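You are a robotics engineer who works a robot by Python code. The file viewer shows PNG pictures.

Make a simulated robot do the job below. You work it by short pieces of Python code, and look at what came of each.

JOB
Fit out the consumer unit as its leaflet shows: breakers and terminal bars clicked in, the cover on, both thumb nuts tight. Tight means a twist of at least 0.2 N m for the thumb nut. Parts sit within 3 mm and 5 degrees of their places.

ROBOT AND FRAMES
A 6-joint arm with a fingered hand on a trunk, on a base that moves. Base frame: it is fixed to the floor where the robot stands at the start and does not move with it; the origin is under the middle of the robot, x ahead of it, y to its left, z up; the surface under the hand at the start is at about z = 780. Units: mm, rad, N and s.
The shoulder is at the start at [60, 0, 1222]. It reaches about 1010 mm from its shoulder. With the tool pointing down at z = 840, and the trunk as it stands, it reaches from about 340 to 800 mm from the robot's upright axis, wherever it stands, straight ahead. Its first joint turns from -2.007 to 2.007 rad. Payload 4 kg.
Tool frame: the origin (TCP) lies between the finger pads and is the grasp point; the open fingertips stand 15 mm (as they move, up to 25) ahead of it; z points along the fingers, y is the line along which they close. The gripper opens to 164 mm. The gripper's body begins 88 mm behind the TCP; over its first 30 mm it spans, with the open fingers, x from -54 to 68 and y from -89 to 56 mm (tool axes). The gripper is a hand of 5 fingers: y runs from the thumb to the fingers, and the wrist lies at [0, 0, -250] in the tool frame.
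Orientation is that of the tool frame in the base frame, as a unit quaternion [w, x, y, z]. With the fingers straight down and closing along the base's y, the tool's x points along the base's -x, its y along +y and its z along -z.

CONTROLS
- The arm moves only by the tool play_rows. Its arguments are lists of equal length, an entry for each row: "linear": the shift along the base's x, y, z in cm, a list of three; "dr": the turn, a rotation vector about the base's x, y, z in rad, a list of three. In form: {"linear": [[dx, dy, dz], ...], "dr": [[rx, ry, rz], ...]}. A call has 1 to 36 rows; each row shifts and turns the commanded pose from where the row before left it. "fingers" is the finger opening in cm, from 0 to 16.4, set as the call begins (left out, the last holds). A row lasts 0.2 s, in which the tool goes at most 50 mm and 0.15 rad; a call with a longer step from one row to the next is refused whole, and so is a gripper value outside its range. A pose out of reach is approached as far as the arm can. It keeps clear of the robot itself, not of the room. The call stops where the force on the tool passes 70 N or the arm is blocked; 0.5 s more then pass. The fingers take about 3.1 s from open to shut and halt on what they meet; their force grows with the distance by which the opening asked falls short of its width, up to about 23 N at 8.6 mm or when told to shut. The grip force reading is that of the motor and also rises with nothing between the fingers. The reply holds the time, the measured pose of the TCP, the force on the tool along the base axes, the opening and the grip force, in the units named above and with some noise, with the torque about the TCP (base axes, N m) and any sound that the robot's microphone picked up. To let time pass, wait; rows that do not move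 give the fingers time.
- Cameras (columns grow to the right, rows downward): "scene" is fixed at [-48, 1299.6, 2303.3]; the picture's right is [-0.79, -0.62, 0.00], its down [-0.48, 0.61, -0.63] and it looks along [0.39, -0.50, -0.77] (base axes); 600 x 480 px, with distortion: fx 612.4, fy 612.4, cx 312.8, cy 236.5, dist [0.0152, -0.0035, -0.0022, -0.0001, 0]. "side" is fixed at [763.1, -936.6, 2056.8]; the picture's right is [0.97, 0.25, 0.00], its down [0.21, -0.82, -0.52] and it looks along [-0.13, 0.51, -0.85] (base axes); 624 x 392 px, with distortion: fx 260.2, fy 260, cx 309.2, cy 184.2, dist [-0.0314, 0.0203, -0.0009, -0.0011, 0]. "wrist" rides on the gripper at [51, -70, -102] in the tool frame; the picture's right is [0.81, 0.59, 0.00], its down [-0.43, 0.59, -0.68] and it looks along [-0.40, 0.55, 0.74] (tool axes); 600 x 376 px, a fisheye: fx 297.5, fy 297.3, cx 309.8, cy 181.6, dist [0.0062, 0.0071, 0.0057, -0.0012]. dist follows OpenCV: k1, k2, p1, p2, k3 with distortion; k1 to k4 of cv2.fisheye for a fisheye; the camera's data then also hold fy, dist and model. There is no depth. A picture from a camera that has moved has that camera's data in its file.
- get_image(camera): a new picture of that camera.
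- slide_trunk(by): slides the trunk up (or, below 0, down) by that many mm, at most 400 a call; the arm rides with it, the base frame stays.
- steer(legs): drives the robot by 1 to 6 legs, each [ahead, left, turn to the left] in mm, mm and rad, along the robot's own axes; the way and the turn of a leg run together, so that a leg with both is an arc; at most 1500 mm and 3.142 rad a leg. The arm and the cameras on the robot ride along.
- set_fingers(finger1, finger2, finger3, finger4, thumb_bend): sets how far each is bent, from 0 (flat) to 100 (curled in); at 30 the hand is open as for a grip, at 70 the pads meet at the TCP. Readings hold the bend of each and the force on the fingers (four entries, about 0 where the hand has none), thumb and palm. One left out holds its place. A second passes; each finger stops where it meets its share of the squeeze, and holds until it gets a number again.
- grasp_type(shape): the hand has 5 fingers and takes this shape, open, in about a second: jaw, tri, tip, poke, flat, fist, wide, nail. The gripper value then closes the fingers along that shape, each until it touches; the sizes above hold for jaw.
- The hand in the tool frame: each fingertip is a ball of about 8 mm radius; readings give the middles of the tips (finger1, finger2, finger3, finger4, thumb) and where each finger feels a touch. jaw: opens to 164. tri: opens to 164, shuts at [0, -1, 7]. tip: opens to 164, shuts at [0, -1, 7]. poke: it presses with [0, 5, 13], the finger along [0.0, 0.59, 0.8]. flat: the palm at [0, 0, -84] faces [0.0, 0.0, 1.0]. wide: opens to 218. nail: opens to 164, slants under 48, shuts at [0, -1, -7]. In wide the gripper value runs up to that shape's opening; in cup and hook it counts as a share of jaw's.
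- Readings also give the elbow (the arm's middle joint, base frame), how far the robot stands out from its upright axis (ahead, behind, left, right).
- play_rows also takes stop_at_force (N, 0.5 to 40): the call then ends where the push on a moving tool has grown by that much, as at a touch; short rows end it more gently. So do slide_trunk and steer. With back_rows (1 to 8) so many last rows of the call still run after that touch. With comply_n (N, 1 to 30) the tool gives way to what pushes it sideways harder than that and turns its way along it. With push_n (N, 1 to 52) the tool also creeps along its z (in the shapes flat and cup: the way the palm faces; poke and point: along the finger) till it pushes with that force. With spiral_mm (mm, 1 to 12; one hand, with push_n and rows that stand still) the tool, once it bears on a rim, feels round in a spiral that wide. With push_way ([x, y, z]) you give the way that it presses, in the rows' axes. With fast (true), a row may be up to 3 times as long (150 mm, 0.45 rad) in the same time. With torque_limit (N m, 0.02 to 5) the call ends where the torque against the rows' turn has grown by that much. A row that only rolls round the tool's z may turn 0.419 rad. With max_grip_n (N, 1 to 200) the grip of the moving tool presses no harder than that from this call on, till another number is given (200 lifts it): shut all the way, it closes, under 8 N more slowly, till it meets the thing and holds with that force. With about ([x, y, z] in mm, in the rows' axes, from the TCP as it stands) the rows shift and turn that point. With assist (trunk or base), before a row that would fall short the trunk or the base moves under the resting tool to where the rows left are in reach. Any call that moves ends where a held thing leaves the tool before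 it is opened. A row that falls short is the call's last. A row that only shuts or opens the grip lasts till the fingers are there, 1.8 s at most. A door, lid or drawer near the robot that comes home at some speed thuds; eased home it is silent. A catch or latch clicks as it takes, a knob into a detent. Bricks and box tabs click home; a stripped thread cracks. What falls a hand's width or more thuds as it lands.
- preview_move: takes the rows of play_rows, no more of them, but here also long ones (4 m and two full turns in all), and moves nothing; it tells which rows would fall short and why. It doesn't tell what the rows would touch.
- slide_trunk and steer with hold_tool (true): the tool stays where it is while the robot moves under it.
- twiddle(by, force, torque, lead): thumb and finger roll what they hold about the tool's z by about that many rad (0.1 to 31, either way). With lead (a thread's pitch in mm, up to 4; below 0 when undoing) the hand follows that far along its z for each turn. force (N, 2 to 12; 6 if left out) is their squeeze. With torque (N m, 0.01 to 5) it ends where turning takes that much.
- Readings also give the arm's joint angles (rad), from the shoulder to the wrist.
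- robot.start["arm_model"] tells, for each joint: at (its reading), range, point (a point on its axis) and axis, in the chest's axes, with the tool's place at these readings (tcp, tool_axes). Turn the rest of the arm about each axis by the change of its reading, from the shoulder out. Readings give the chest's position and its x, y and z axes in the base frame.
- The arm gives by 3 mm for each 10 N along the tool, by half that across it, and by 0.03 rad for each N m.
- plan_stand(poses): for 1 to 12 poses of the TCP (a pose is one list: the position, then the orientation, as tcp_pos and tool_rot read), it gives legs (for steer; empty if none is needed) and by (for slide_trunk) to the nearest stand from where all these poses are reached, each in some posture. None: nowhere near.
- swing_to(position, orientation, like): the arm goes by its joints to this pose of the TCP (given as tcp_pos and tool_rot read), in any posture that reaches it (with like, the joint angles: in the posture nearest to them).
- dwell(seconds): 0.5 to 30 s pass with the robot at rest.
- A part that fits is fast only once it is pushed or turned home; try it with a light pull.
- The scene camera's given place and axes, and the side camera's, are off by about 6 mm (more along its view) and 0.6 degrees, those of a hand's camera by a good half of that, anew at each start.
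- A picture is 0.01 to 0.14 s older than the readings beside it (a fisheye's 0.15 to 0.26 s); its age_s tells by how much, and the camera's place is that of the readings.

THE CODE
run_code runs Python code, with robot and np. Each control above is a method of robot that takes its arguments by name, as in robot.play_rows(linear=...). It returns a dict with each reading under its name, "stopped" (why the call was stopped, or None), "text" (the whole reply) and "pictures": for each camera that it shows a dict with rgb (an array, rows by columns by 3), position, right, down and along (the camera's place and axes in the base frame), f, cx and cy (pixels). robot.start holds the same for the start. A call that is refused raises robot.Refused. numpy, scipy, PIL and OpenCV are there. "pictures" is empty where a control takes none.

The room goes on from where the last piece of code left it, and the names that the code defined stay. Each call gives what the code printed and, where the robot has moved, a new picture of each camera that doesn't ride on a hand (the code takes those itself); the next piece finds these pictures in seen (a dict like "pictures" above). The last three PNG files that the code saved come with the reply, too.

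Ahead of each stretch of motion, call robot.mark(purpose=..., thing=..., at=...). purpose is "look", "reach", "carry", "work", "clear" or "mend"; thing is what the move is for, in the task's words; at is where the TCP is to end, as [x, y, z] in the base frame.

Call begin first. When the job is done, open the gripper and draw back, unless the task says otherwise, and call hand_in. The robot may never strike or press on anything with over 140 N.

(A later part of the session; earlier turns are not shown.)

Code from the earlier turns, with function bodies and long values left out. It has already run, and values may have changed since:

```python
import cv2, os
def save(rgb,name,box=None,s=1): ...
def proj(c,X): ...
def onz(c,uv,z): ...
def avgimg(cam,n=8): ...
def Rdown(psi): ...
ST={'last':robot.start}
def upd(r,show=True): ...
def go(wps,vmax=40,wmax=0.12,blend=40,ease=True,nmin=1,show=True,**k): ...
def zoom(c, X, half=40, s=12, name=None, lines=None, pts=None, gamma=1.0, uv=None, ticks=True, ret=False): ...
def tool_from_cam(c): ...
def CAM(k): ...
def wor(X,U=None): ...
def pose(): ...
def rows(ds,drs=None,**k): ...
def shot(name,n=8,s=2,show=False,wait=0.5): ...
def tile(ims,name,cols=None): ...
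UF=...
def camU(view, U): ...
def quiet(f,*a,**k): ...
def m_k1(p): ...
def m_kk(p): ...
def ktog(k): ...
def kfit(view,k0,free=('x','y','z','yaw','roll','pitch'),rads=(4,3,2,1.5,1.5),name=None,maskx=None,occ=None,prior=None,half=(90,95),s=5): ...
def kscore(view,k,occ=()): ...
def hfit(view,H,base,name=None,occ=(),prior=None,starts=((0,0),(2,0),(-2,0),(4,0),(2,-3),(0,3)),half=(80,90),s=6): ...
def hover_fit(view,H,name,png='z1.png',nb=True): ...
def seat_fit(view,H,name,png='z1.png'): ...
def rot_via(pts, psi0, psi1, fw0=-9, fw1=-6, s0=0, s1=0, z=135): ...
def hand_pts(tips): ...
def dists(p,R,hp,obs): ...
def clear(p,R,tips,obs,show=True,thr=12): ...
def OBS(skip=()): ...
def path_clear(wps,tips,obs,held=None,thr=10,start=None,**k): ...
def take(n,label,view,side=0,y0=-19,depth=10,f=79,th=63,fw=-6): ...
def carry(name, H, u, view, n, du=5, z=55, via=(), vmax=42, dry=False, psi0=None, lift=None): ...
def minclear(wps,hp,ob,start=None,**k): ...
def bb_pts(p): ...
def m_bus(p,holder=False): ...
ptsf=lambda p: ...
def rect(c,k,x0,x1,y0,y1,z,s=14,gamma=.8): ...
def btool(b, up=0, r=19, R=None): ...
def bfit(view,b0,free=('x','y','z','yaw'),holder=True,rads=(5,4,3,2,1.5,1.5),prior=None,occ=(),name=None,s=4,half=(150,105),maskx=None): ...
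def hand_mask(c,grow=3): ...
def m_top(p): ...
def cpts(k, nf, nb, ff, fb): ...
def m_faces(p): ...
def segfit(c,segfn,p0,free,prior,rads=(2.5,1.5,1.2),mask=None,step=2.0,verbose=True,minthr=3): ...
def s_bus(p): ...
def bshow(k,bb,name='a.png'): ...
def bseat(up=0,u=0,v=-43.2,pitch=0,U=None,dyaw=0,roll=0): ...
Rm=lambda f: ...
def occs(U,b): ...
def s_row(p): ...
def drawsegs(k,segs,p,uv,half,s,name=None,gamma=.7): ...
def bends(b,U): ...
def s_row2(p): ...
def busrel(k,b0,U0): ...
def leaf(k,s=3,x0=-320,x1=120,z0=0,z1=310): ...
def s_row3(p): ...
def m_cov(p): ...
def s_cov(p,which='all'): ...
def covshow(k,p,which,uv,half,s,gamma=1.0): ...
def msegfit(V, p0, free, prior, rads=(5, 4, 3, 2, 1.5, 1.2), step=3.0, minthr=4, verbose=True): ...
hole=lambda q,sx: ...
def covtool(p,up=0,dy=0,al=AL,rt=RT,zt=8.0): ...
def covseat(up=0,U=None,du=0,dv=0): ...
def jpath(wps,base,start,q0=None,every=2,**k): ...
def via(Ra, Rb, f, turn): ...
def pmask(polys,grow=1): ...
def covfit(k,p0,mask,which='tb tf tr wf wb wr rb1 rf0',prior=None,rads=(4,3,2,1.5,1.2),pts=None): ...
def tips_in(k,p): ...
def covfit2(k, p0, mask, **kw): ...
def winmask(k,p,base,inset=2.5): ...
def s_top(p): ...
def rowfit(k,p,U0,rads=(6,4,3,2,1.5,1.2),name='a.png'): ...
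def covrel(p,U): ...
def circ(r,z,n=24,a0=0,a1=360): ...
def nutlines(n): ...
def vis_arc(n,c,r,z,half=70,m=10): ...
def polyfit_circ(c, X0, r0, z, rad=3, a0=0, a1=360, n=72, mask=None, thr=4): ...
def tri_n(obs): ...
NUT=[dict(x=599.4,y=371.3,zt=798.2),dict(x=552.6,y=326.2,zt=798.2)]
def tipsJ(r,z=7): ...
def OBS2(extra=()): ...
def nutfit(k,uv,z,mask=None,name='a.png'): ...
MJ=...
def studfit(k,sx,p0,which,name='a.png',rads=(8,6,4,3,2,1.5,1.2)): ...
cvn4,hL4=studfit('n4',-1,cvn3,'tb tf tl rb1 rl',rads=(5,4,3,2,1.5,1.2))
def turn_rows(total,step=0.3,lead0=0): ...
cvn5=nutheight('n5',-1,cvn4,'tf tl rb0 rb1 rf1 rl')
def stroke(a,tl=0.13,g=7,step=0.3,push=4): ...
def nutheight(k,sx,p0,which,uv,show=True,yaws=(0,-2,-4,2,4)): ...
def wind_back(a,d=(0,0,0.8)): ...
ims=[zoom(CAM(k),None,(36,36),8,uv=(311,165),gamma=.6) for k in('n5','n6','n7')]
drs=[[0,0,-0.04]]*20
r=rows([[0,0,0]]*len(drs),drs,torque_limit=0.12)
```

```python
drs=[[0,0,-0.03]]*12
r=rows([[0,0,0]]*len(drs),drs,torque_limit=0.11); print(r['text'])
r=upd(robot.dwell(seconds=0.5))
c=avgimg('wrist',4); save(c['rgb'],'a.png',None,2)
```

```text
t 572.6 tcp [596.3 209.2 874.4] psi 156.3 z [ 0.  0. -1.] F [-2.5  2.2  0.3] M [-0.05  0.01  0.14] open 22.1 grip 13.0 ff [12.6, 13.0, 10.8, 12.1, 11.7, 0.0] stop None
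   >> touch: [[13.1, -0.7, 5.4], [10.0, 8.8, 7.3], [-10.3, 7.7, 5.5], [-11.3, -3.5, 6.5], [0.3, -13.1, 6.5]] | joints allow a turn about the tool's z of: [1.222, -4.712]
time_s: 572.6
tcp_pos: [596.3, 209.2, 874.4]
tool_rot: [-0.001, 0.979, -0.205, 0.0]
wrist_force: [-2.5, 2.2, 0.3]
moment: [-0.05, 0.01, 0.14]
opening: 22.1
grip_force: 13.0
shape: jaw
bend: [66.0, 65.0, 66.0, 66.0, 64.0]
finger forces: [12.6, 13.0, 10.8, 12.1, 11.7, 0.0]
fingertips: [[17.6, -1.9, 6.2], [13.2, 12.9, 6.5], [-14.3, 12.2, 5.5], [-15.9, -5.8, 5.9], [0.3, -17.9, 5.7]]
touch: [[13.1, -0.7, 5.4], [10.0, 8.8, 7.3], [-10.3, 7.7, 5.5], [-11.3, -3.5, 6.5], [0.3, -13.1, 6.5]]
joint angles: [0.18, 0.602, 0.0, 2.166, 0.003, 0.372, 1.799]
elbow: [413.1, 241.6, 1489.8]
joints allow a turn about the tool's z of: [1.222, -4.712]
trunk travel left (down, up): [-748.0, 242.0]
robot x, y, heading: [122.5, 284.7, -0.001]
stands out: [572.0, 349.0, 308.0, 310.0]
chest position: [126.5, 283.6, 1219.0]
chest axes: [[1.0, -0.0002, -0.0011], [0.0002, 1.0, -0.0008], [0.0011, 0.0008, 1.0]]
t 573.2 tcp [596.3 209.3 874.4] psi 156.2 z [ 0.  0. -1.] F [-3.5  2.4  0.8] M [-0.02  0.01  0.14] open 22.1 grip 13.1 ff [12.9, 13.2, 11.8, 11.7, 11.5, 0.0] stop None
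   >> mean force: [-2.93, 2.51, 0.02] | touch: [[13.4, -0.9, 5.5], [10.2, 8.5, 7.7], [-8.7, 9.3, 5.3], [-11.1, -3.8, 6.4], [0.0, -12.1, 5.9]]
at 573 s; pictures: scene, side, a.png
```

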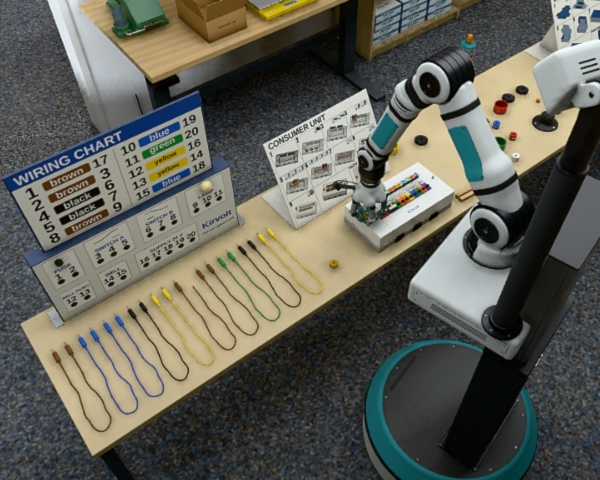

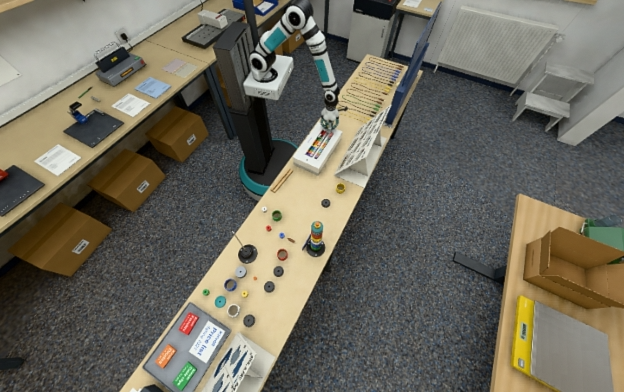

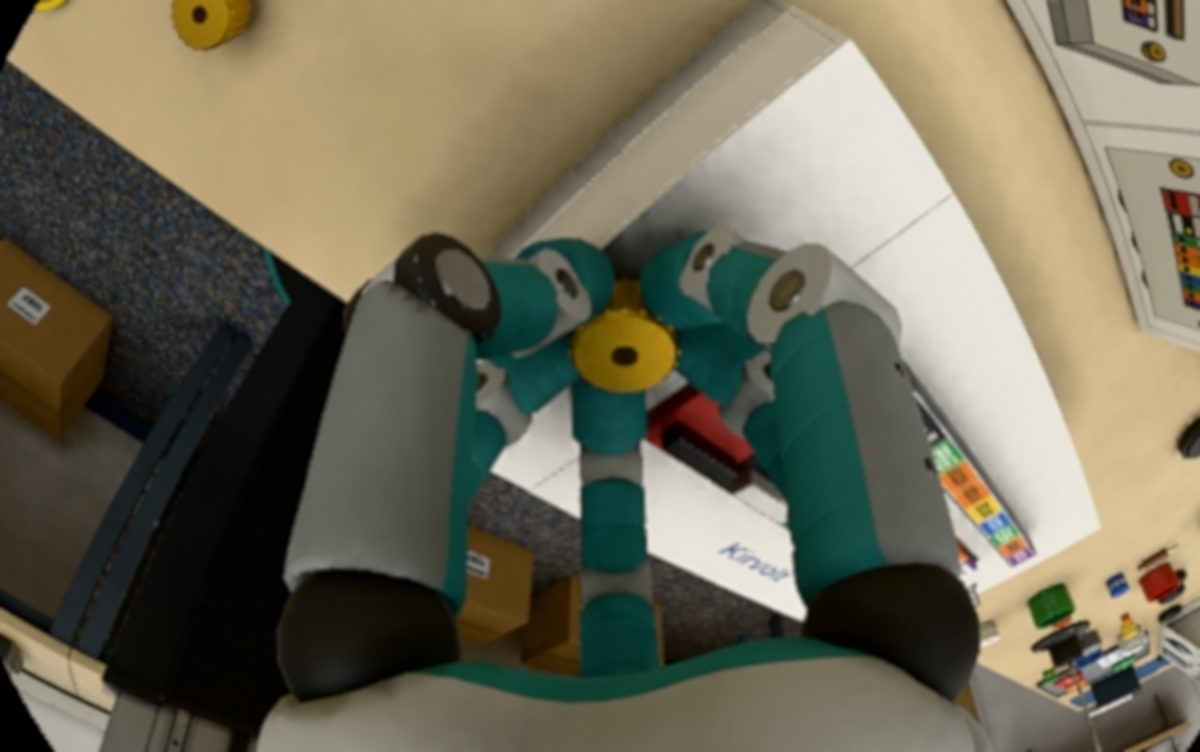

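```python
print(list(r.keys()))
shot('n10',wait=0,n=12)
def knurl(k,uv,zt=-1.5,r0=11.0,r1=14.5,show=False):
    c=CAM(k); pt,Rt=tool_from_cam(c); z=pt[2]-zt
    X,_,_,_=polyfit_circ(c,onz(c,uv,z),3.1,z,rad=3,n=36)
    a=np.radians(np.arange(0,360,1.0)); rr=np.arange(r0,r1,.1); A,Rr=np.meshgrid(a,rr)
    P_=np.c_[X[0]+(Rr*np.cos(A)).ravel(),X[1]+(Rr*np.sin(A)).ravel(),np.full(A.size,z-0.8)]; u=proj(c,P_).astype(np.float32)
    return cv2.remap(c['rgb'],u[:,0].reshape(A.shape),u[:,1].reshape(A.shape),cv2.INTER_CUBIC)
ims=[cv2.resize(knurl(k,uv),None,fx=5,fy=5,interpolation=cv2.INTER_CUBIC) for k,uv in(('n8',(310,177)),('n9',(309,177.3)),('n10',(312,177.7)))]
ims=[(255*(i/255.)**.7).astype(np.uint8) for i in ims]
for i in ims:
    for x in range(0,360,20): cv2.line(i,(x*5,0),(x*5,14),(255,0,0),1); cv2.putText(i,str(x),(x*5+2,26),0,.4,(255,0,0),1)
tile(ims,'a.png',1)
tile([zoom(CAM(k),None,(36,30),8,uv=(311,170),gamma=.7) for k in('n8','n9','n10')],'b.png')
```

```text
['stopped', 'text', 'time_s', 'tcp_pos', 'tool_rot', 'wrist_force', 'mean force', 'moment', 'opening', 'grip_force', 'shape', 'bend', 'finger forces', 'fingertips', 'touch', 'joint angles', 'elbow', 'trunk travel left (down, up)', 'robot x, y, heading', 'stands out', 'chest position', 'chest axes', 'pictures']
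n10 rest tcp [595.48 210.77 875.46] psi 156.31 z [-0.7 -0.1]
at 573 s; pictures: a.png, b.png
```

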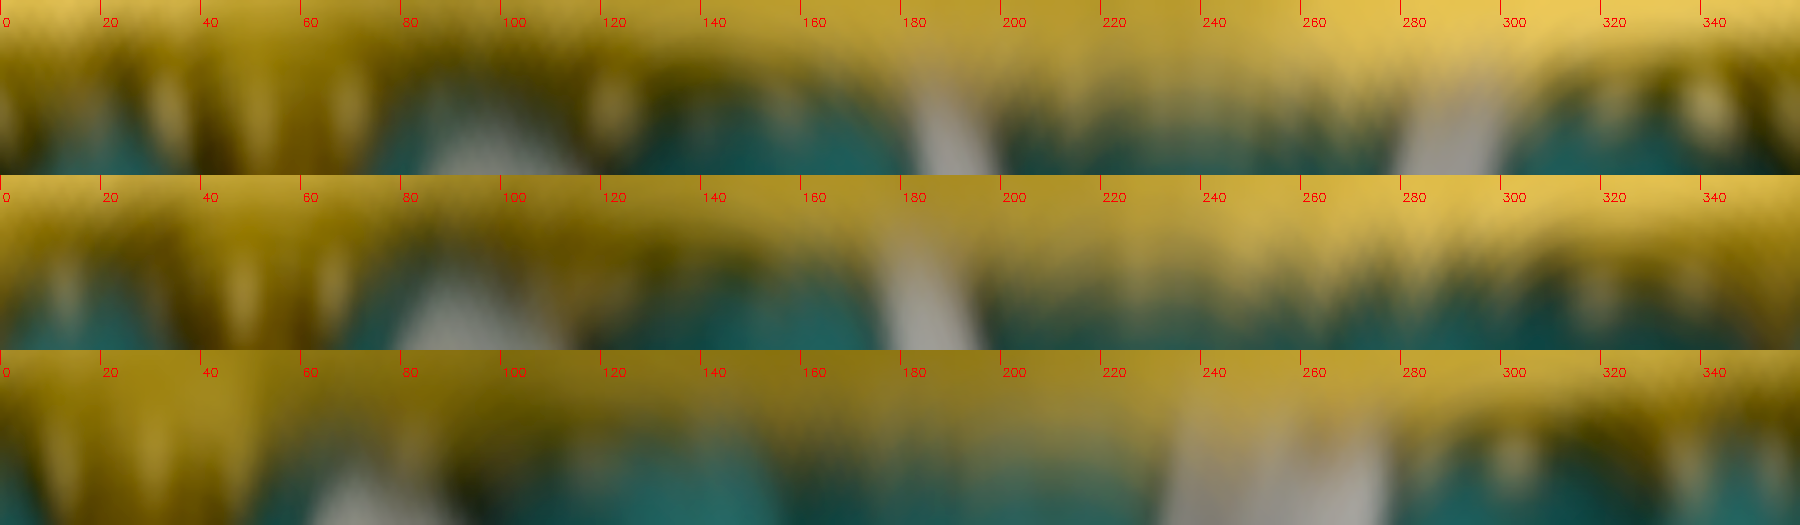

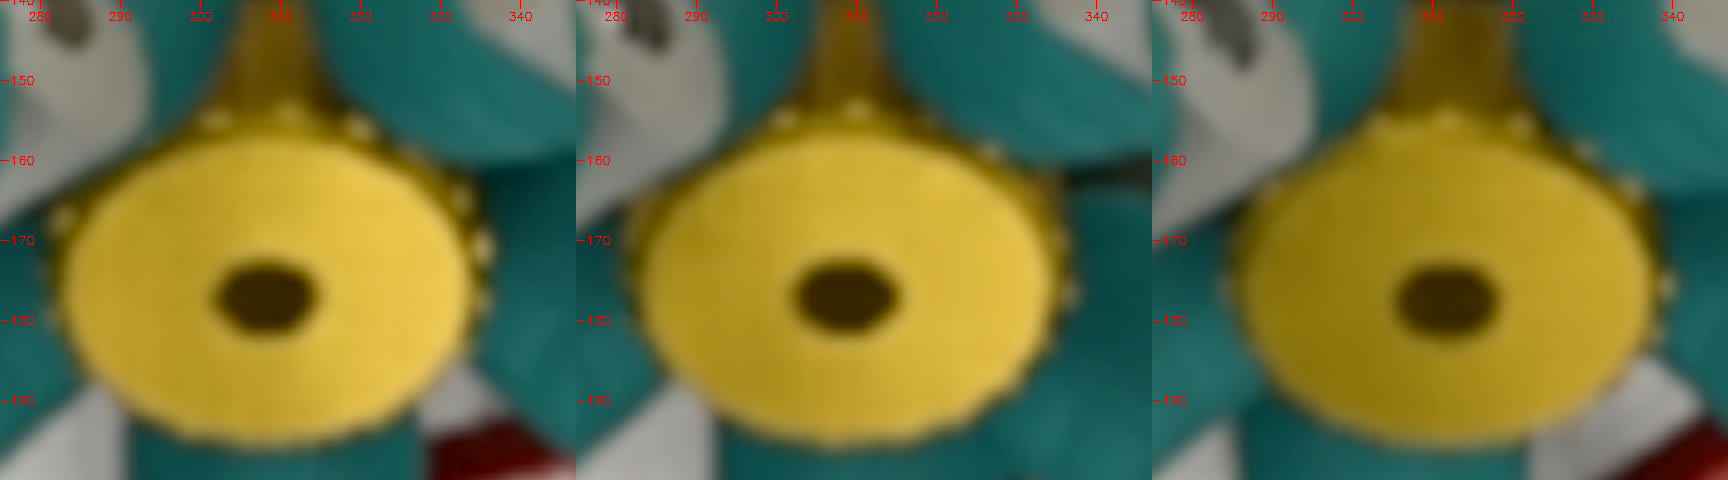

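```python
rows([[0,0,0],[-0.6,0.5,0]],fingers=2.9)
upd(robot.play_rows(linear=[[0,0,0]],dr=[[0,0,0]],fingers=0,max_grip_n=200))
print(ST['last']['fingertips'])
drs=[[0,0,-0.025]]*10
r=rows([[0,0,0]]*len(drs),drs,torque_limit=0.30); print(r['text'])
c=shot('n11',wait=0.5,n=12)
ims=[cv2.resize(knurl(k,uv),None,fx=5,fy=5,interpolation=cv2.INTER_CUBIC) for k,uv in(('n10',(312,177.7)),('n11',(311,177.7)))]
ims=[(255*(i/255.)**.7).astype(np.uint8) for i in ims]
for i in ims:
    for x in range(0,360,20): cv2.line(i,(x*5,0),(x*5,14),(255,0,0),1); cv2.putText(i,str(x),(x*5+2,26),0,.4,(255,0,0),1)
tile(ims,'a.png',1); save(c['rgb'],'b.png',None,2)
```

```text
t 574.4 tcp [596.8 208.5 875.2] psi 156.2 z [ 0. -0. -1.] F [-0.5  0.  -0.6] M [-0.02 -0.02  0.  ] open 28.8 grip 0.0 ff [0.0, 0.1, 0.1, 0.1, 0.0, 0.1] stop None
   >> joints allow a turn about the tool's z of: [1.222, -4.712]
t 575.1 tcp [595.9 210.6 875.6] psi 156.2 z [ 0. -0. -1.] F [-0.6  0.3  1.8] M [0.01 0.01 0.  ] open 19.7 grip 16.9 ff [1.5, 1.1, 1.5, 1.3, 0.7, 0.0] stop None
   >> mean force: [-0.04, 0.39, 0.69] | touch: [[11.0, -3.5, 7.1], [7.1, 10.6, 8.0], [-8.3, 11.4, 7.7], [-11.7, -4.8, 7.4], [-0.8, -13.2, 6.7]] | joints allow a turn about the tool's z of: [1.222, -4.712]
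[[17.4, -4.4, 7.0], [12.4, 14.5, 8.0], [-13.2, 15.8, 8.5], [-18.1, -5.9, 8.2], [-0.6, -20.3, 6.7]]
t 577.8 tcp [596.6 209.5 874.5] psi 145.8 z [-0. -0. -1.] F [ 0.1 -1.3  0.5] M [0.01 0.03 0.33] open 20.3 grip 22.9 ff [21.8, 23.7, 21.8, 24.3, 21.5, 0.0] stop stopped in row 9: the torque grew by the amount asked; the commanded pose is now the measured one
   >> touch: [[11.2, -3.3, 5.6], [7.4, 8.6, 5.7], [-8.3, 11.2, 6.3], [-13.2, -4.1, 5.8], [0.3, -11.5, 6.2]] | joints allow a turn about the tool's z of: [1.047, -4.887] | stopped in row 9: the torque grew by the amount asked; the commanded pose is now the measured one
time_s: 577.8
tcp_pos: [596.6, 209.5, 874.5]
tool_rot: [0.001, 0.956, -0.294, -0.001]
wrist_force: [0.1, -1.3, 0.5]
moment: [0.01, 0.03, 0.33]
opening: 20.3
grip_force: 22.9
shape: jaw
bend: [66.0, 66.0, 65.0, 65.0, 65.0]
finger forces: [21.8, 23.7, 21.8, 24.3, 21.5, 0.0]
fingertips: [[15.9, -6.2, 6.2], [11.8, 11.9, 6.7], [-10.8, 13.3, 6.4], [-16.8, -5.1, 6.1], [0.5, -17.2, 6.2]]
touch: [[11.2, -3.3, 5.6], [7.4, 8.6, 5.7], [-8.3, 11.2, 6.3], [-13.2, -4.1, 5.8], [0.3, -11.5, 6.2]]
joint angles: [0.178, 0.606, 0.0, 2.162, -0.003, 0.374, 1.993]
elbow: [413.3, 239.3, 1487.3]
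joints allow a turn about the tool's z of: [1.047, -4.887]
trunk travel left (down, up): [-748.0, 242.0]
robot x, y, heading: [122.5, 284.7, -0.001]
stands out: [582.0, 349.0, 308.0, 310.0]
chest position: [127.0, 283.2, 1219.0]
chest axes: [[1.0, -0.0002, -0.0015], [0.0002, 1.0, -0.0004], [0.0015, 0.0004, 1.0]]
stopped in row 9: the torque grew by the amount asked; the commanded pose is now the measured one
t 578.3 tcp [596.7 209.5 874.5] psi 145.8 z [-0. -0. -1.] F [ 1.  -0.3  0.2] M [-0.01  0.    0.37] open 20.3 grip 23.0 ff [21.2, 24.1, 22.4, 24.7, 21.1, 0.0] stop None
   >> mean force: [0.48, -0.7, 0.39] | touch: [[11.2, -3.6, 6.3], [7.8, 10.2, 5.5], [-8.1, 11.1, 5.6], [-13.1, -4.2, 5.7], [-1.7, -11.9, 5.9]]
n11 rest tcp [594.91 211.24 873.96] psi 145.90 z [-2.8 -0.9]
at 578 s; pictures: scene, side, a.png, b.png
```

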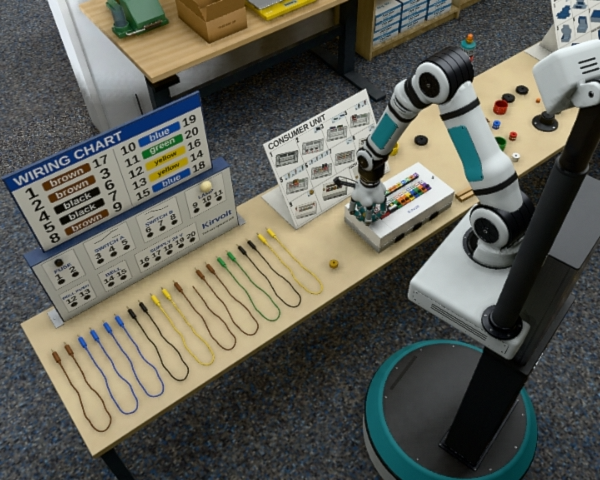

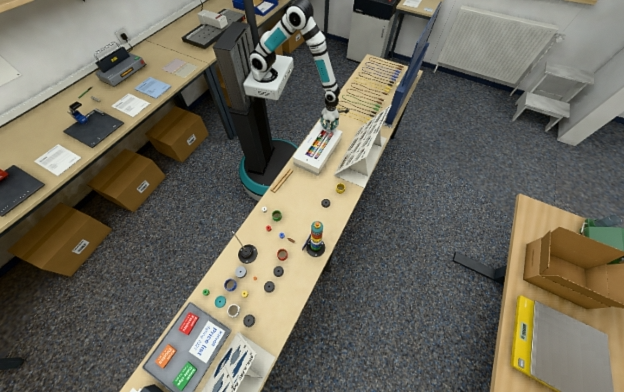

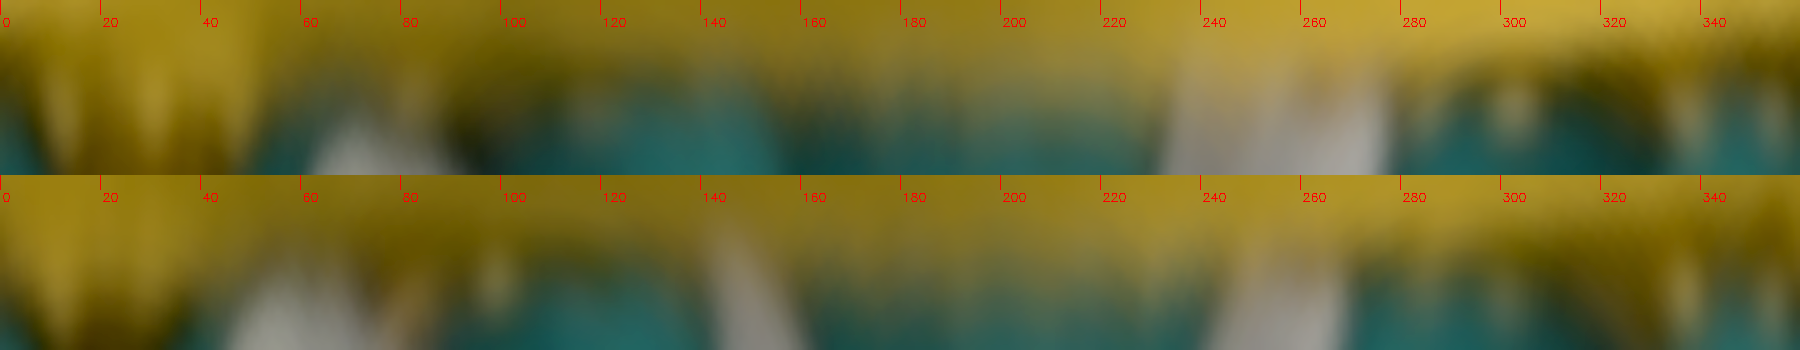

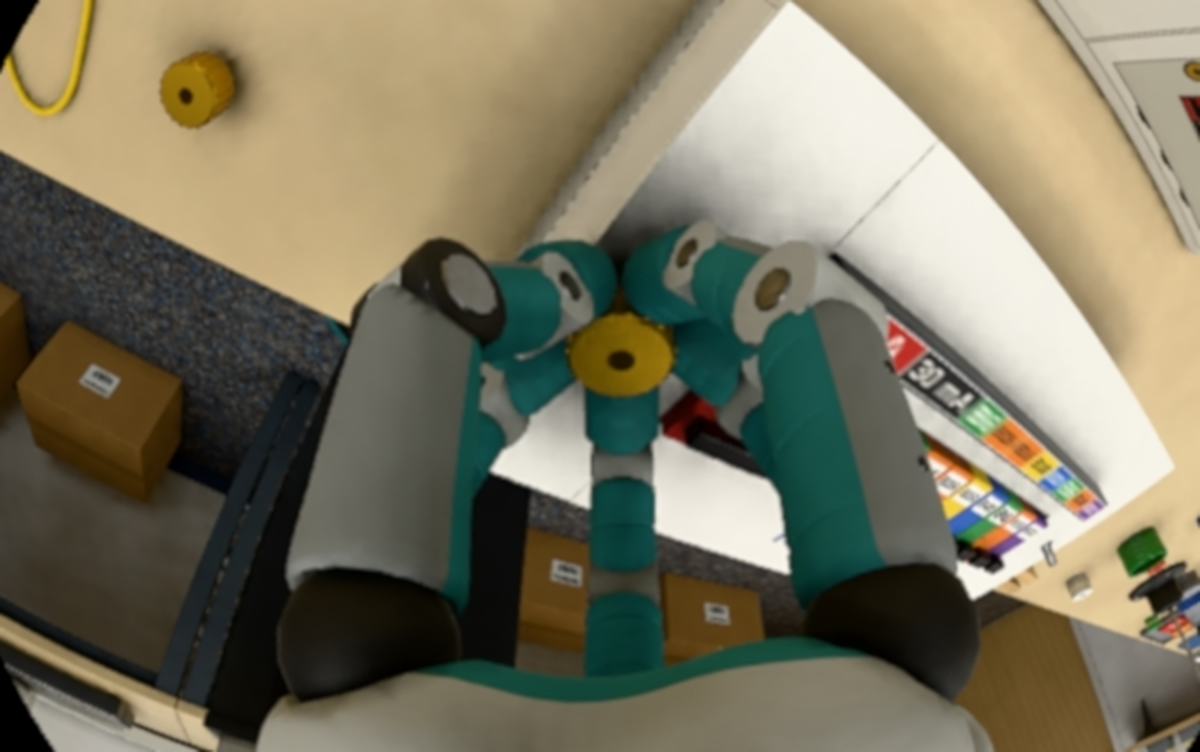

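```python
p,R=pose(); n=NUT[0]; c=CAM('n11'); print(onz(c,(92.8,48),801.0),n)
pn=np.array([600.3,372.6,800.0]); Rn=Rdown(-95)
robot.mark(purpose='clear',thing='thumb nut',at=[float(a) for a in p+[0,0,30]])
rows([[0,0,0],[0,0,4],[0,0,10],[0,0,12]],fingers=3.4)
robot.mark(purpose='reach',thing='thumb nut',at=[float(a) for a in pn])
p,R=pose()
wps=[(wor([-205,-14,135],UF),Rdown(-170)),(wor([-285,-32,105],UF),Rdown(-120)),(pn+[0,0,32],Rn)]
ob=OBS2([NUT[0],dict(x=hL4[0],y=hL4[1],zt=876.5)])
path_clear(wps,tipsJ(29),ob,thr=20,vmax=25,wmax=.14,blend=35)
go(wps,vmax=25,wmax=.14,blend=35,fingers=4.2)
c=shot('m1',wait=0.5,show=True); print(ST['last']['joint angles'])
```

```text
[595.33 372.87 801.  ] {'x': 599.4, 'y': 371.3, 'zt': 798.2}
t 580.3 tcp [594.5 209.8 899. ] psi 145.2 z [-0. -0. -1.] F [-0.1 -0.8  0.3] M [ 0.01 -0.01 -0.01] open 34.9 grip 0.0 ff [0.0, 0.0, 0.0, 0.0, 0.1, 0.0] stop None
   >> joints allow a turn about the tool's z of: [1.047, -4.887]
path: [('nut1', 'f1', 13.9, 0), ('nut1', 'f2', 10.9, 1), ('nut1', 'f3', 12.2, 0), ('nut1', 'f4', 12.3, 0), ('nut1', 'th', 14.2, 0)] of 17
t 584.1 tcp [602.8 372.7 834.2] psi -95.1 z [-0.01  0.   -1.  ] F [0.1 0.  0.7] M [-0.02  0.02  0.  ] open 42.5 grip 0.1 ff [0.0, 0.1, 0.0, 0.0, 0.1, 0.0] stop None
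   >> joints allow a turn about the tool's z of: [2.618, -3.316]
t 584.6 tcp [602.8 372.6 834.4] psi -95.2 z [-0.01  0.   -1.  ] F [ 0.3 -0.4  0.6] M [ 0.   -0.03  0.02] open 42.5 grip 0.0 ff [0.1, 0.0, 0.0, 0.1, 0.0, 0.0] stop None
   >> mean force: [0.4, -0.29, 0.03]
m1 rest tcp [601.55 373.2  832.68] psi -95.24 z [-3.7  1.3]
[-0.208, 0.73, 0.0, 2.098, 0.014, 0.318, 0.284]
at 585 s; pictures: scene, side, m1.png
```

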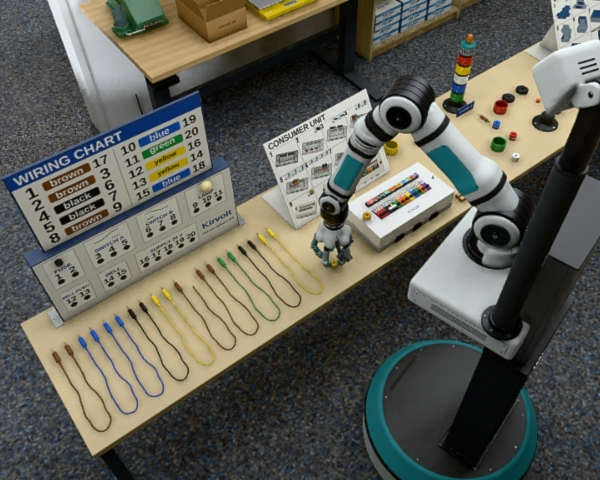

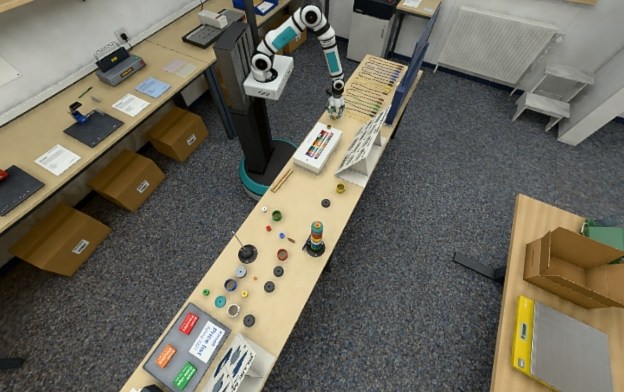

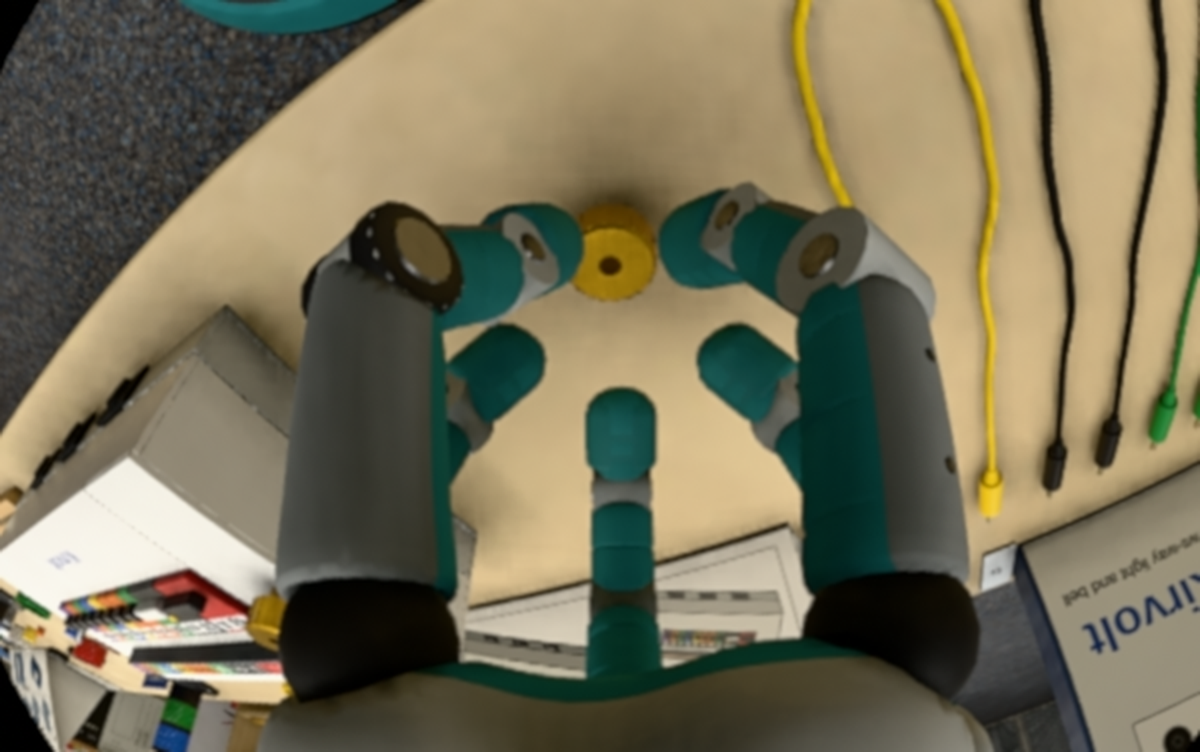

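```python
X,r_=nutfit('m1',(304.7,132.5),800.3,mask=pmask([[(240,100),(280,100),(293,122),(286,142),(240,165)]],2))
pn=np.r_[X,800.0]; print(pn-pose()[0])
go([(pn+[0,0,18],Rn),(pn,Rn)],vmax=7,blend=8,stop_at_force=3)
r=upd(robot.play_rows(linear=[[0,0,0]]*2,dr=[[0,0,0]]*2,fingers=0,max_grip_n=10))
print(ST['last']['fingertips'])
```

```text
hole [598.09 372.04] 3.03 rim [598.22 371.78] 12.15 52 0.113
[ -3.33  -1.42 -32.68]
t 586.6 tcp [596.8 371.9 800. ] psi -94.8 z [-0. -0. -1.] F [0.2 1.1 0.1] M [-0.03 -0.03 -0.02] open 42.5 grip 0.0 ff [0.0, 0.0, 0.0, 0.0, 0.1, 0.0] stop None
   >> joints allow a turn about the tool's z of: [2.618, -3.316]
t 588.3 tcp [596.7 371.8 800. ] psi -94.8 z [-0. -0. -1.] F [-0.2  0.5 -0.3] M [-0.03  0.   -0.01] open 19.4 grip 6.8 ff [8.6, 9.6, 8.7, 9.0, 9.6, 0.0] stop None
   >> mean force: [-0.01, 0.03, 0.11] | touch: [[12.2, -2.2, 7.2], [7.6, 11.6, 6.4], [-8.5, 12.5, 6.2], [-11.4, -2.8, 5.6], [0.1, -9.6, 6.3]] | joints allow a turn about the tool's z of: [2.618, -3.316]
[[17.1, -5.4, 7.0], [10.5, 17.5, 6.4], [-12.6, 15.6, 5.5], [-16.1, -4.6, 6.2], [0.0, -16.4, 5.9]]
at 588 s; pictures: scene, side, a.png
```

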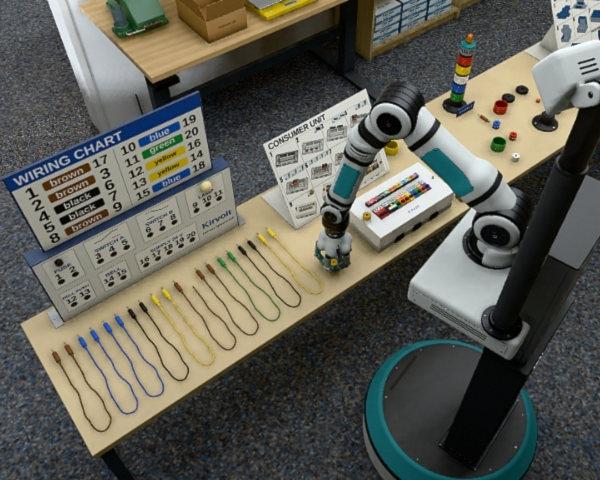

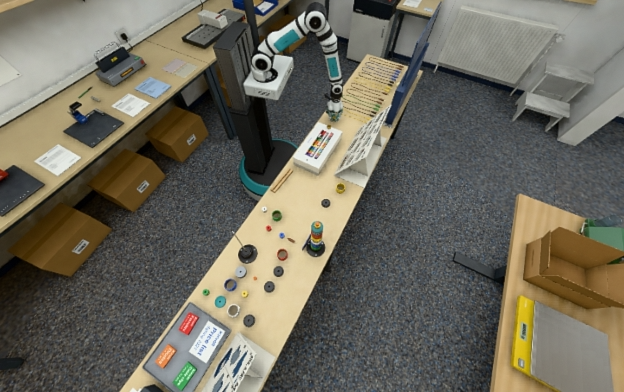

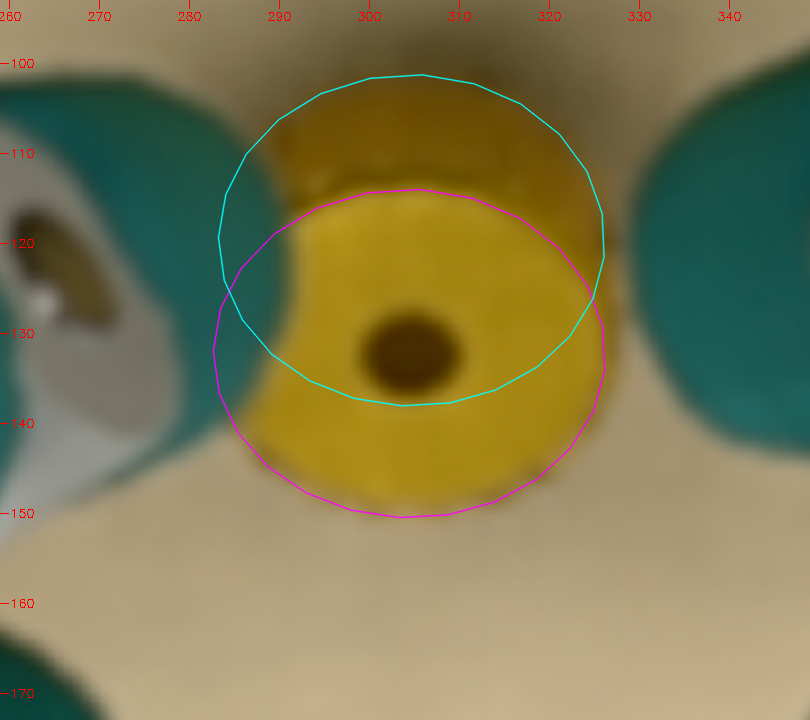

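```python
sR=wor([143,0.8,89],UF); RsR=Rdown(30)
robot.mark(purpose='carry',thing='thumb nut',at=[float(a) for a in sR+[0,0,10]])
wps=[(wor([-290,-35,100],UF),Rdown(-80)),(wor([-205,-28,150],UF),Rdown(-55)),(wor([60,-6,150],UF),Rdown(15)),(sR+[0,0,47],RsR)]
ob=OBS2([dict(x=hL4[0],y=hL4[1],zt=876.5)])
path_clear(wps,tipsJ(19),ob,held=((np.zeros(3),np.eye(3)),[(0,0,21)]),thr=25,vmax=35,wmax=.14,blend=45)
go(wps,vmax=35,wmax=.14,blend=45)
c=shot('m2',wait=0.5,show=True); print(ST['last']['fingertips'],ST['last']['joint angles'])
```

```text
path: [] of 19
t 593.1 tcp [529.7 -68.9 916.9] psi 29.8 z [-0. -0. -1.] F [ 0.2 -0.5  0.3] M [-0.02 -0.04 -0.02] open 18.0 grip 6.8 ff [6.7, 7.8, 6.4, 6.6, 6.1, 0.0] stop None
   >> touch: [[11.9, -2.1, 7.7], [8.1, 11.2, 6.5], [-9.1, 12.2, 6.1], [-12.1, -2.0, 6.6], [0.0, -10.3, 7.5]] | joints allow a turn about the tool's z of: [5.76, 0.0]
t 593.6 tcp [529.7 -68.9 916.8] psi 29.8 z [-0. -0. -1.] F [ 0.6 -0.7 -0.2] M [-0.01  0.   -0.03] open 18.0 grip 6.7 ff [6.8, 7.8, 6.4, 6.6, 6.2, 0.1] stop None
   >> mean force: [0.11, -0.43, -0.59] | touch: [[12.0, -2.1, 7.2], [8.2, 12.6, 6.3], [-8.0, 12.0, 6.5], [-12.2, -2.0, 7.0], [-0.1, -9.4, 6.4]]
m2 rest tcp [529.25 -68.56 916.58] psi 29.98 z [-4.   0.2]
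[[17.1, -5.4, 7.0], [11.2, 16.0, 6.1], [-12.6, 15.6, 5.5], [-16.9, -5.6, 6.9], [-0.3, -16.9, 7.4]] [0.798, 0.62, 0.0, 1.937, -0.005, 0.585, -2.887]
at 594 s; pictures: scene, side, m2.png
```

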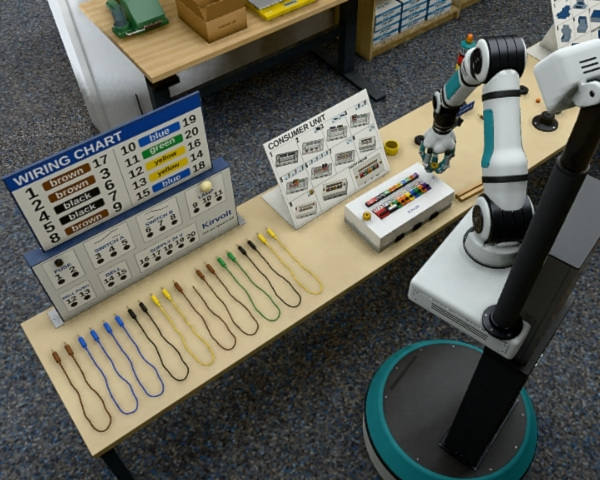

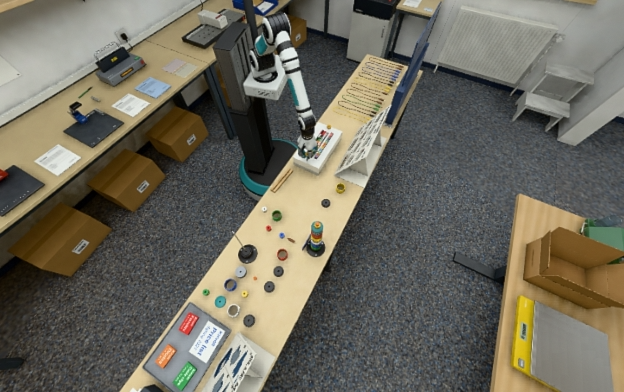

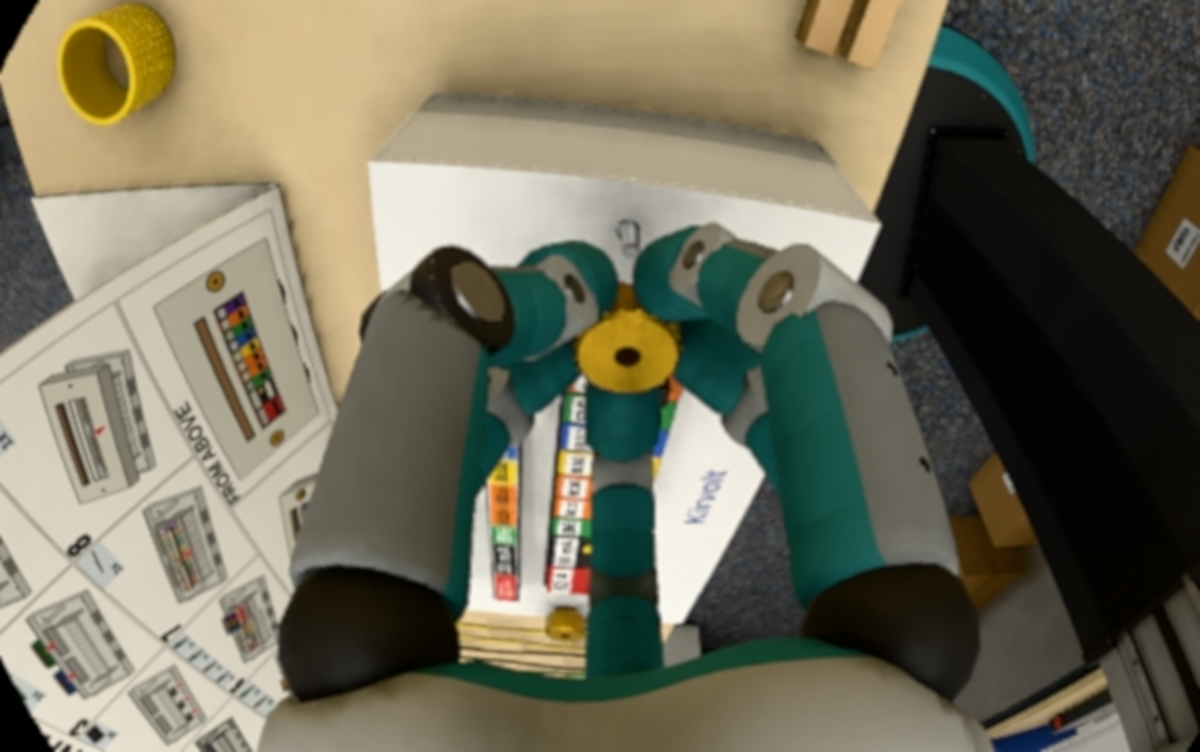

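```python
MJ0=MJ.copy()
mm=pmask([[(140,290),(150,215),(176,160),(184,145),(203,138),(208,124),(226,120),(250,131),(262,122),(285,118),(307,127),(311,142),(316,140),(318,128),(335,114),(360,109),(385,119),(410,120),(432,140),(450,160),(470,230),(484,300),(490,376),(130,376)]],2).astype(np.uint8)
cv2.fillPoly(mm,[np.array([(335,255),(345,225),(372,232),(378,250),(380,300),(335,316)],np.int32)],0); MJ=mm>0
cvm2,hR=studfit('m2',1,dict(cvn4),'tb tf tr')
c=CAM('m2'); pt,Rt=tool_from_cam(c)
for zt in(-0.5,-1,-2):
    X,r_,_,_=polyfit_circ(c,onz(c,(313.7,178),pt[2]-zt),12,pt[2]-zt,rad=2); print(zt,round(r_,2),(Rt.T@(np.r_[X,pt[2]-zt]-pt)).round(2))
```

```text
cost 3.0 x=561.93(0.53) y=73.95(0.33) z=806.26(0.82) yaw=-104.08(0.18) roll=-0.03(0.39) pitch=-0.14(0.31) off: []
[[-0. -0.  0.  0. -0. -0.]]
hole in tool [-0.52  4.06 61.18] world [527.43 -64.77 855.4 ]
-0.5 12.09 [-0.74  3.27 -0.5 ]
-1 12.03 [-0.48  2.91 -1.  ]
-2 11.92 [ 0.02  2.18 -2.  ]
at 594 s; pictures: a.png
```

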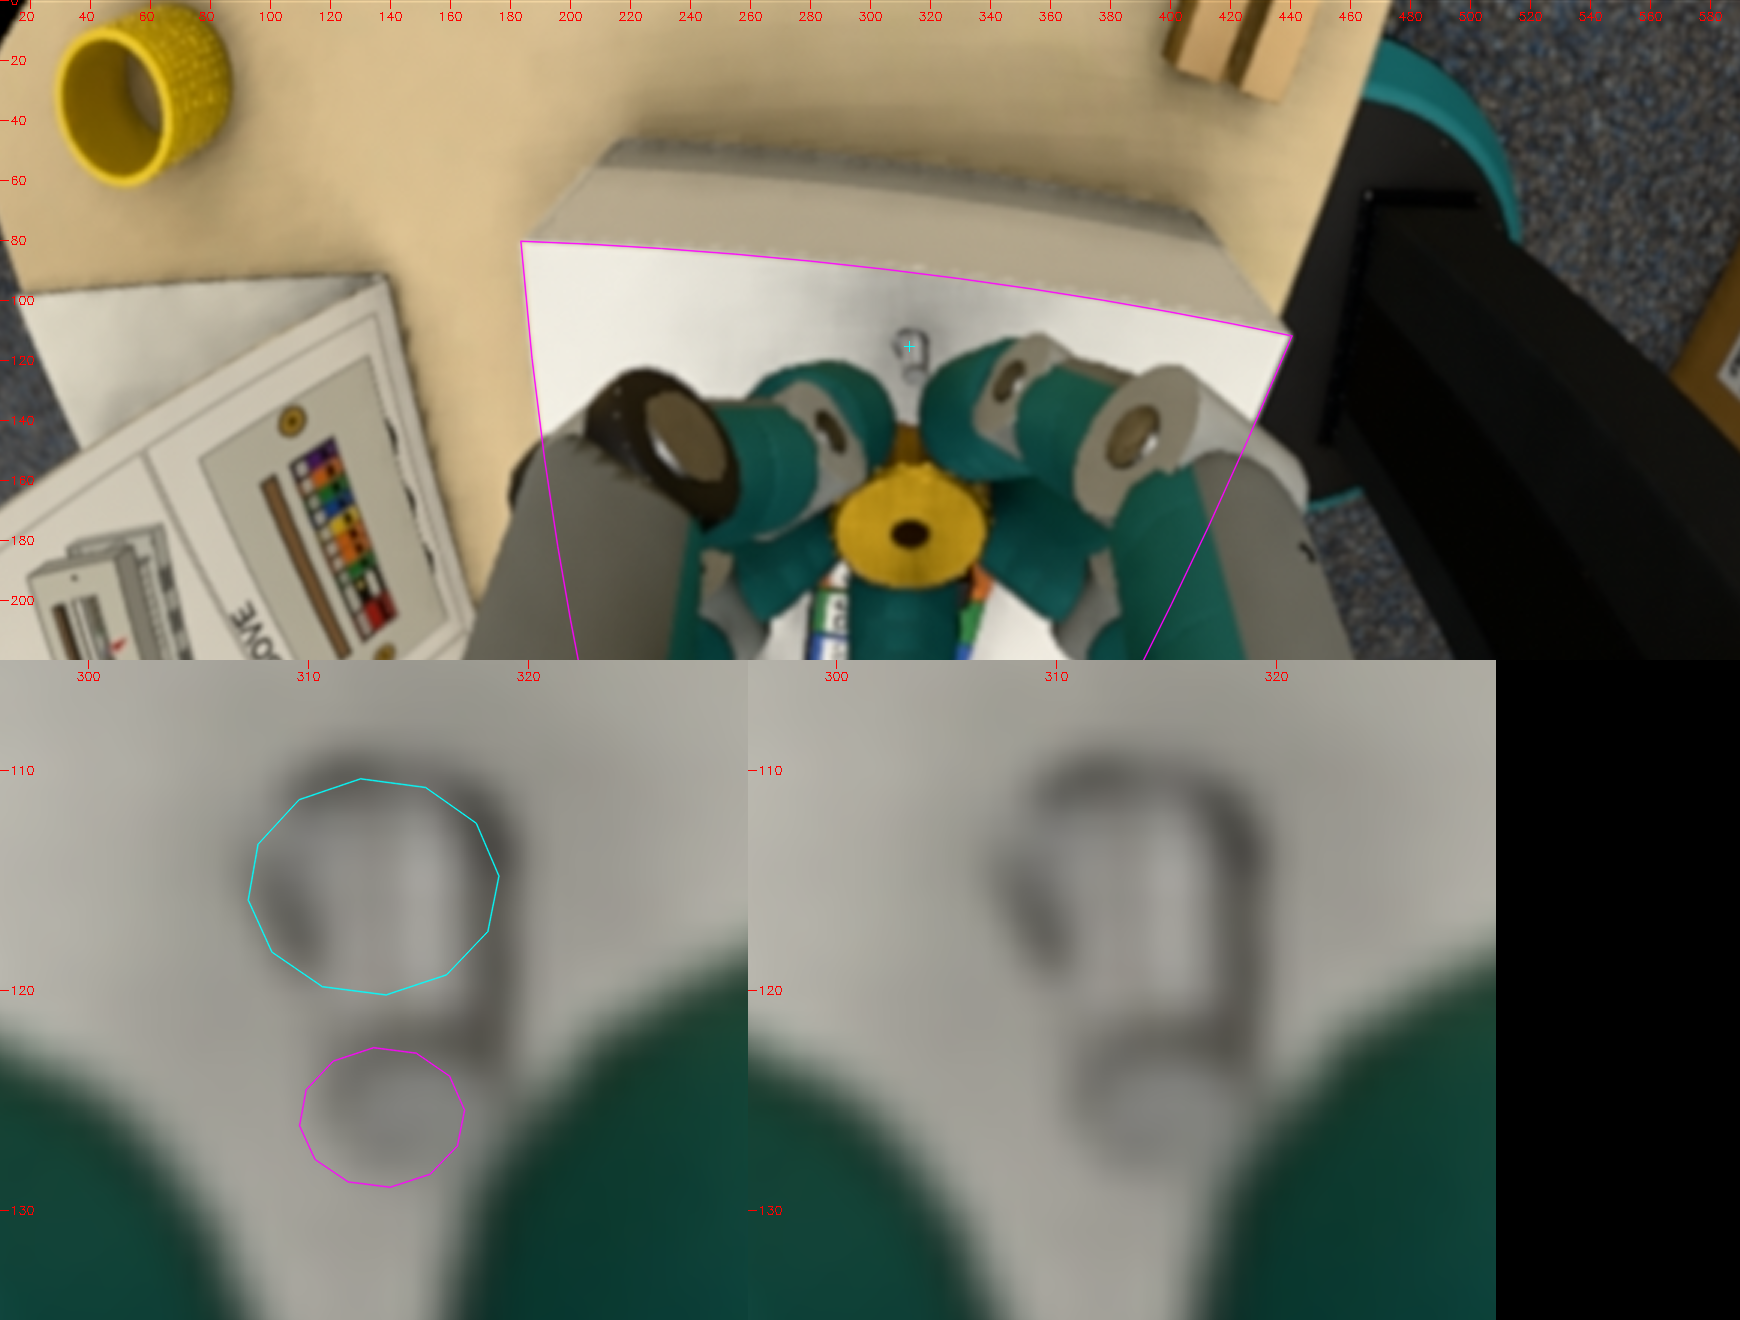

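```python
st2=onz(c,(314.7,125.3),hR[2]+13); print(Rt.T@(st2-pt))
d=st2-(pt+Rt@[-0.3,2.65,0]); d[2]=0; print(d)
rows([d*.5+[0,0,-4],d*.5+[0,0,-8],[0,0,-7],[0,0,-3]])
r=rows([[0,0,-2]]*9,stop_at_force=2.5)
c=shot('m3',wait=0.5)
cvm3,hR3=studfit('m3',1,cvm2,'tb tf tr',rads=(5,4,3,2,1.5,1.2))
c=CAM('m3'); pt,Rt=tool_from_cam(c); print(Rt.T@(st2+(hR3-hR)-pt))
X,r_,_,_=polyfit_circ(c,onz(c,(313.7,178),pt[2]+1),12,pt[2]+1,rad=2); print(round(r_,2),(Rt.T@(np.r_[X,pt[2]+1]-pt)).round(2))
```

```text
[ 0.4   4.29 48.19]
[-1.62  1.08  0.  ]
t 594.9 tcp [525.7 -68.2 895.5] psi 29.8 z [-0. -0. -1.] F [ 0.3 -0.3 -1.2] M [ 0.   -0.02  0.  ] open 18.0 grip 7.3 ff [6.7, 7.7, 6.4, 6.5, 6.1, 0.0] stop None
   >> touch: [[11.8, -1.6, 6.9], [7.4, 12.1, 6.2], [-8.5, 12.5, 6.5], [-11.7, -2.1, 6.4], [-0.2, -10.3, 6.8]] | joints allow a turn about the tool's z of: [5.76, 0.0]
t 596.3 tcp [525.6 -67.4 889.5] psi 30.0 z [-0.  0. -1.] F [ 0.6  0.7 -0.5] M [-0.01  0.01  0.01] open 19.2 grip 8.4 ff [8.0, 9.3, 8.4, 8.1, 7.6, 0.0] stop stopped in row 5: the force on the tool changed by as much as was asked; the commanded pose now lies on the row's line, as far along as the tool got
   >> touch: [[11.6, -0.6, 6.7], [7.5, 11.0, 7.3], [-9.3, 12.1, 6.7], [-11.7, -2.6, 7.1], [-0.3, -10.2, 6.0]] | joints allow a turn about the tool's z of: [5.76, 0.0] | stopped in row 5: the force on the tool changed by as much as was asked; the commanded pose now lies on the row's line, as far along as the tool got
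t 596.8 tcp [525.6 -67.4 889.6] psi 30.0 z [-0. -0. -1.] F [0.2 0.8 0.4] M [ 0.03 -0.02 -0.02] open 18.5 grip 6.5 ff [6.9, 8.1, 6.5, 6.8, 5.9, 0.1] stop None
   >> mean force: [0.41, 0.41, 0.59] | touch: [[11.7, -1.0, 7.5], [7.3, 11.9, 6.7], [-8.9, 11.5, 5.4], [-11.6, -2.5, 7.4], [-0.5, -9.3, 6.1]]
m3 rest tcp [526.45 -66.22 888.91] psi 29.93 z [-4.6  0.7]
cost 1.7 x=562.30(0.55) y=74.47(0.38) z=806.36(0.78) yaw=-104.12(0.21) roll=-0.04(0.38) pitch=-0.10(0.31) off: []
[[-0. -0. -0. -0. -0.  0.]]
hole in tool [-2.16  0.98 33.5 ] world [527.68 -64.27 855.41]
[-1.24  1.22 20.51]
12.0 [-0.66  3.56 -0.99]
at 597 s; pictures: scene, side, a.png
```

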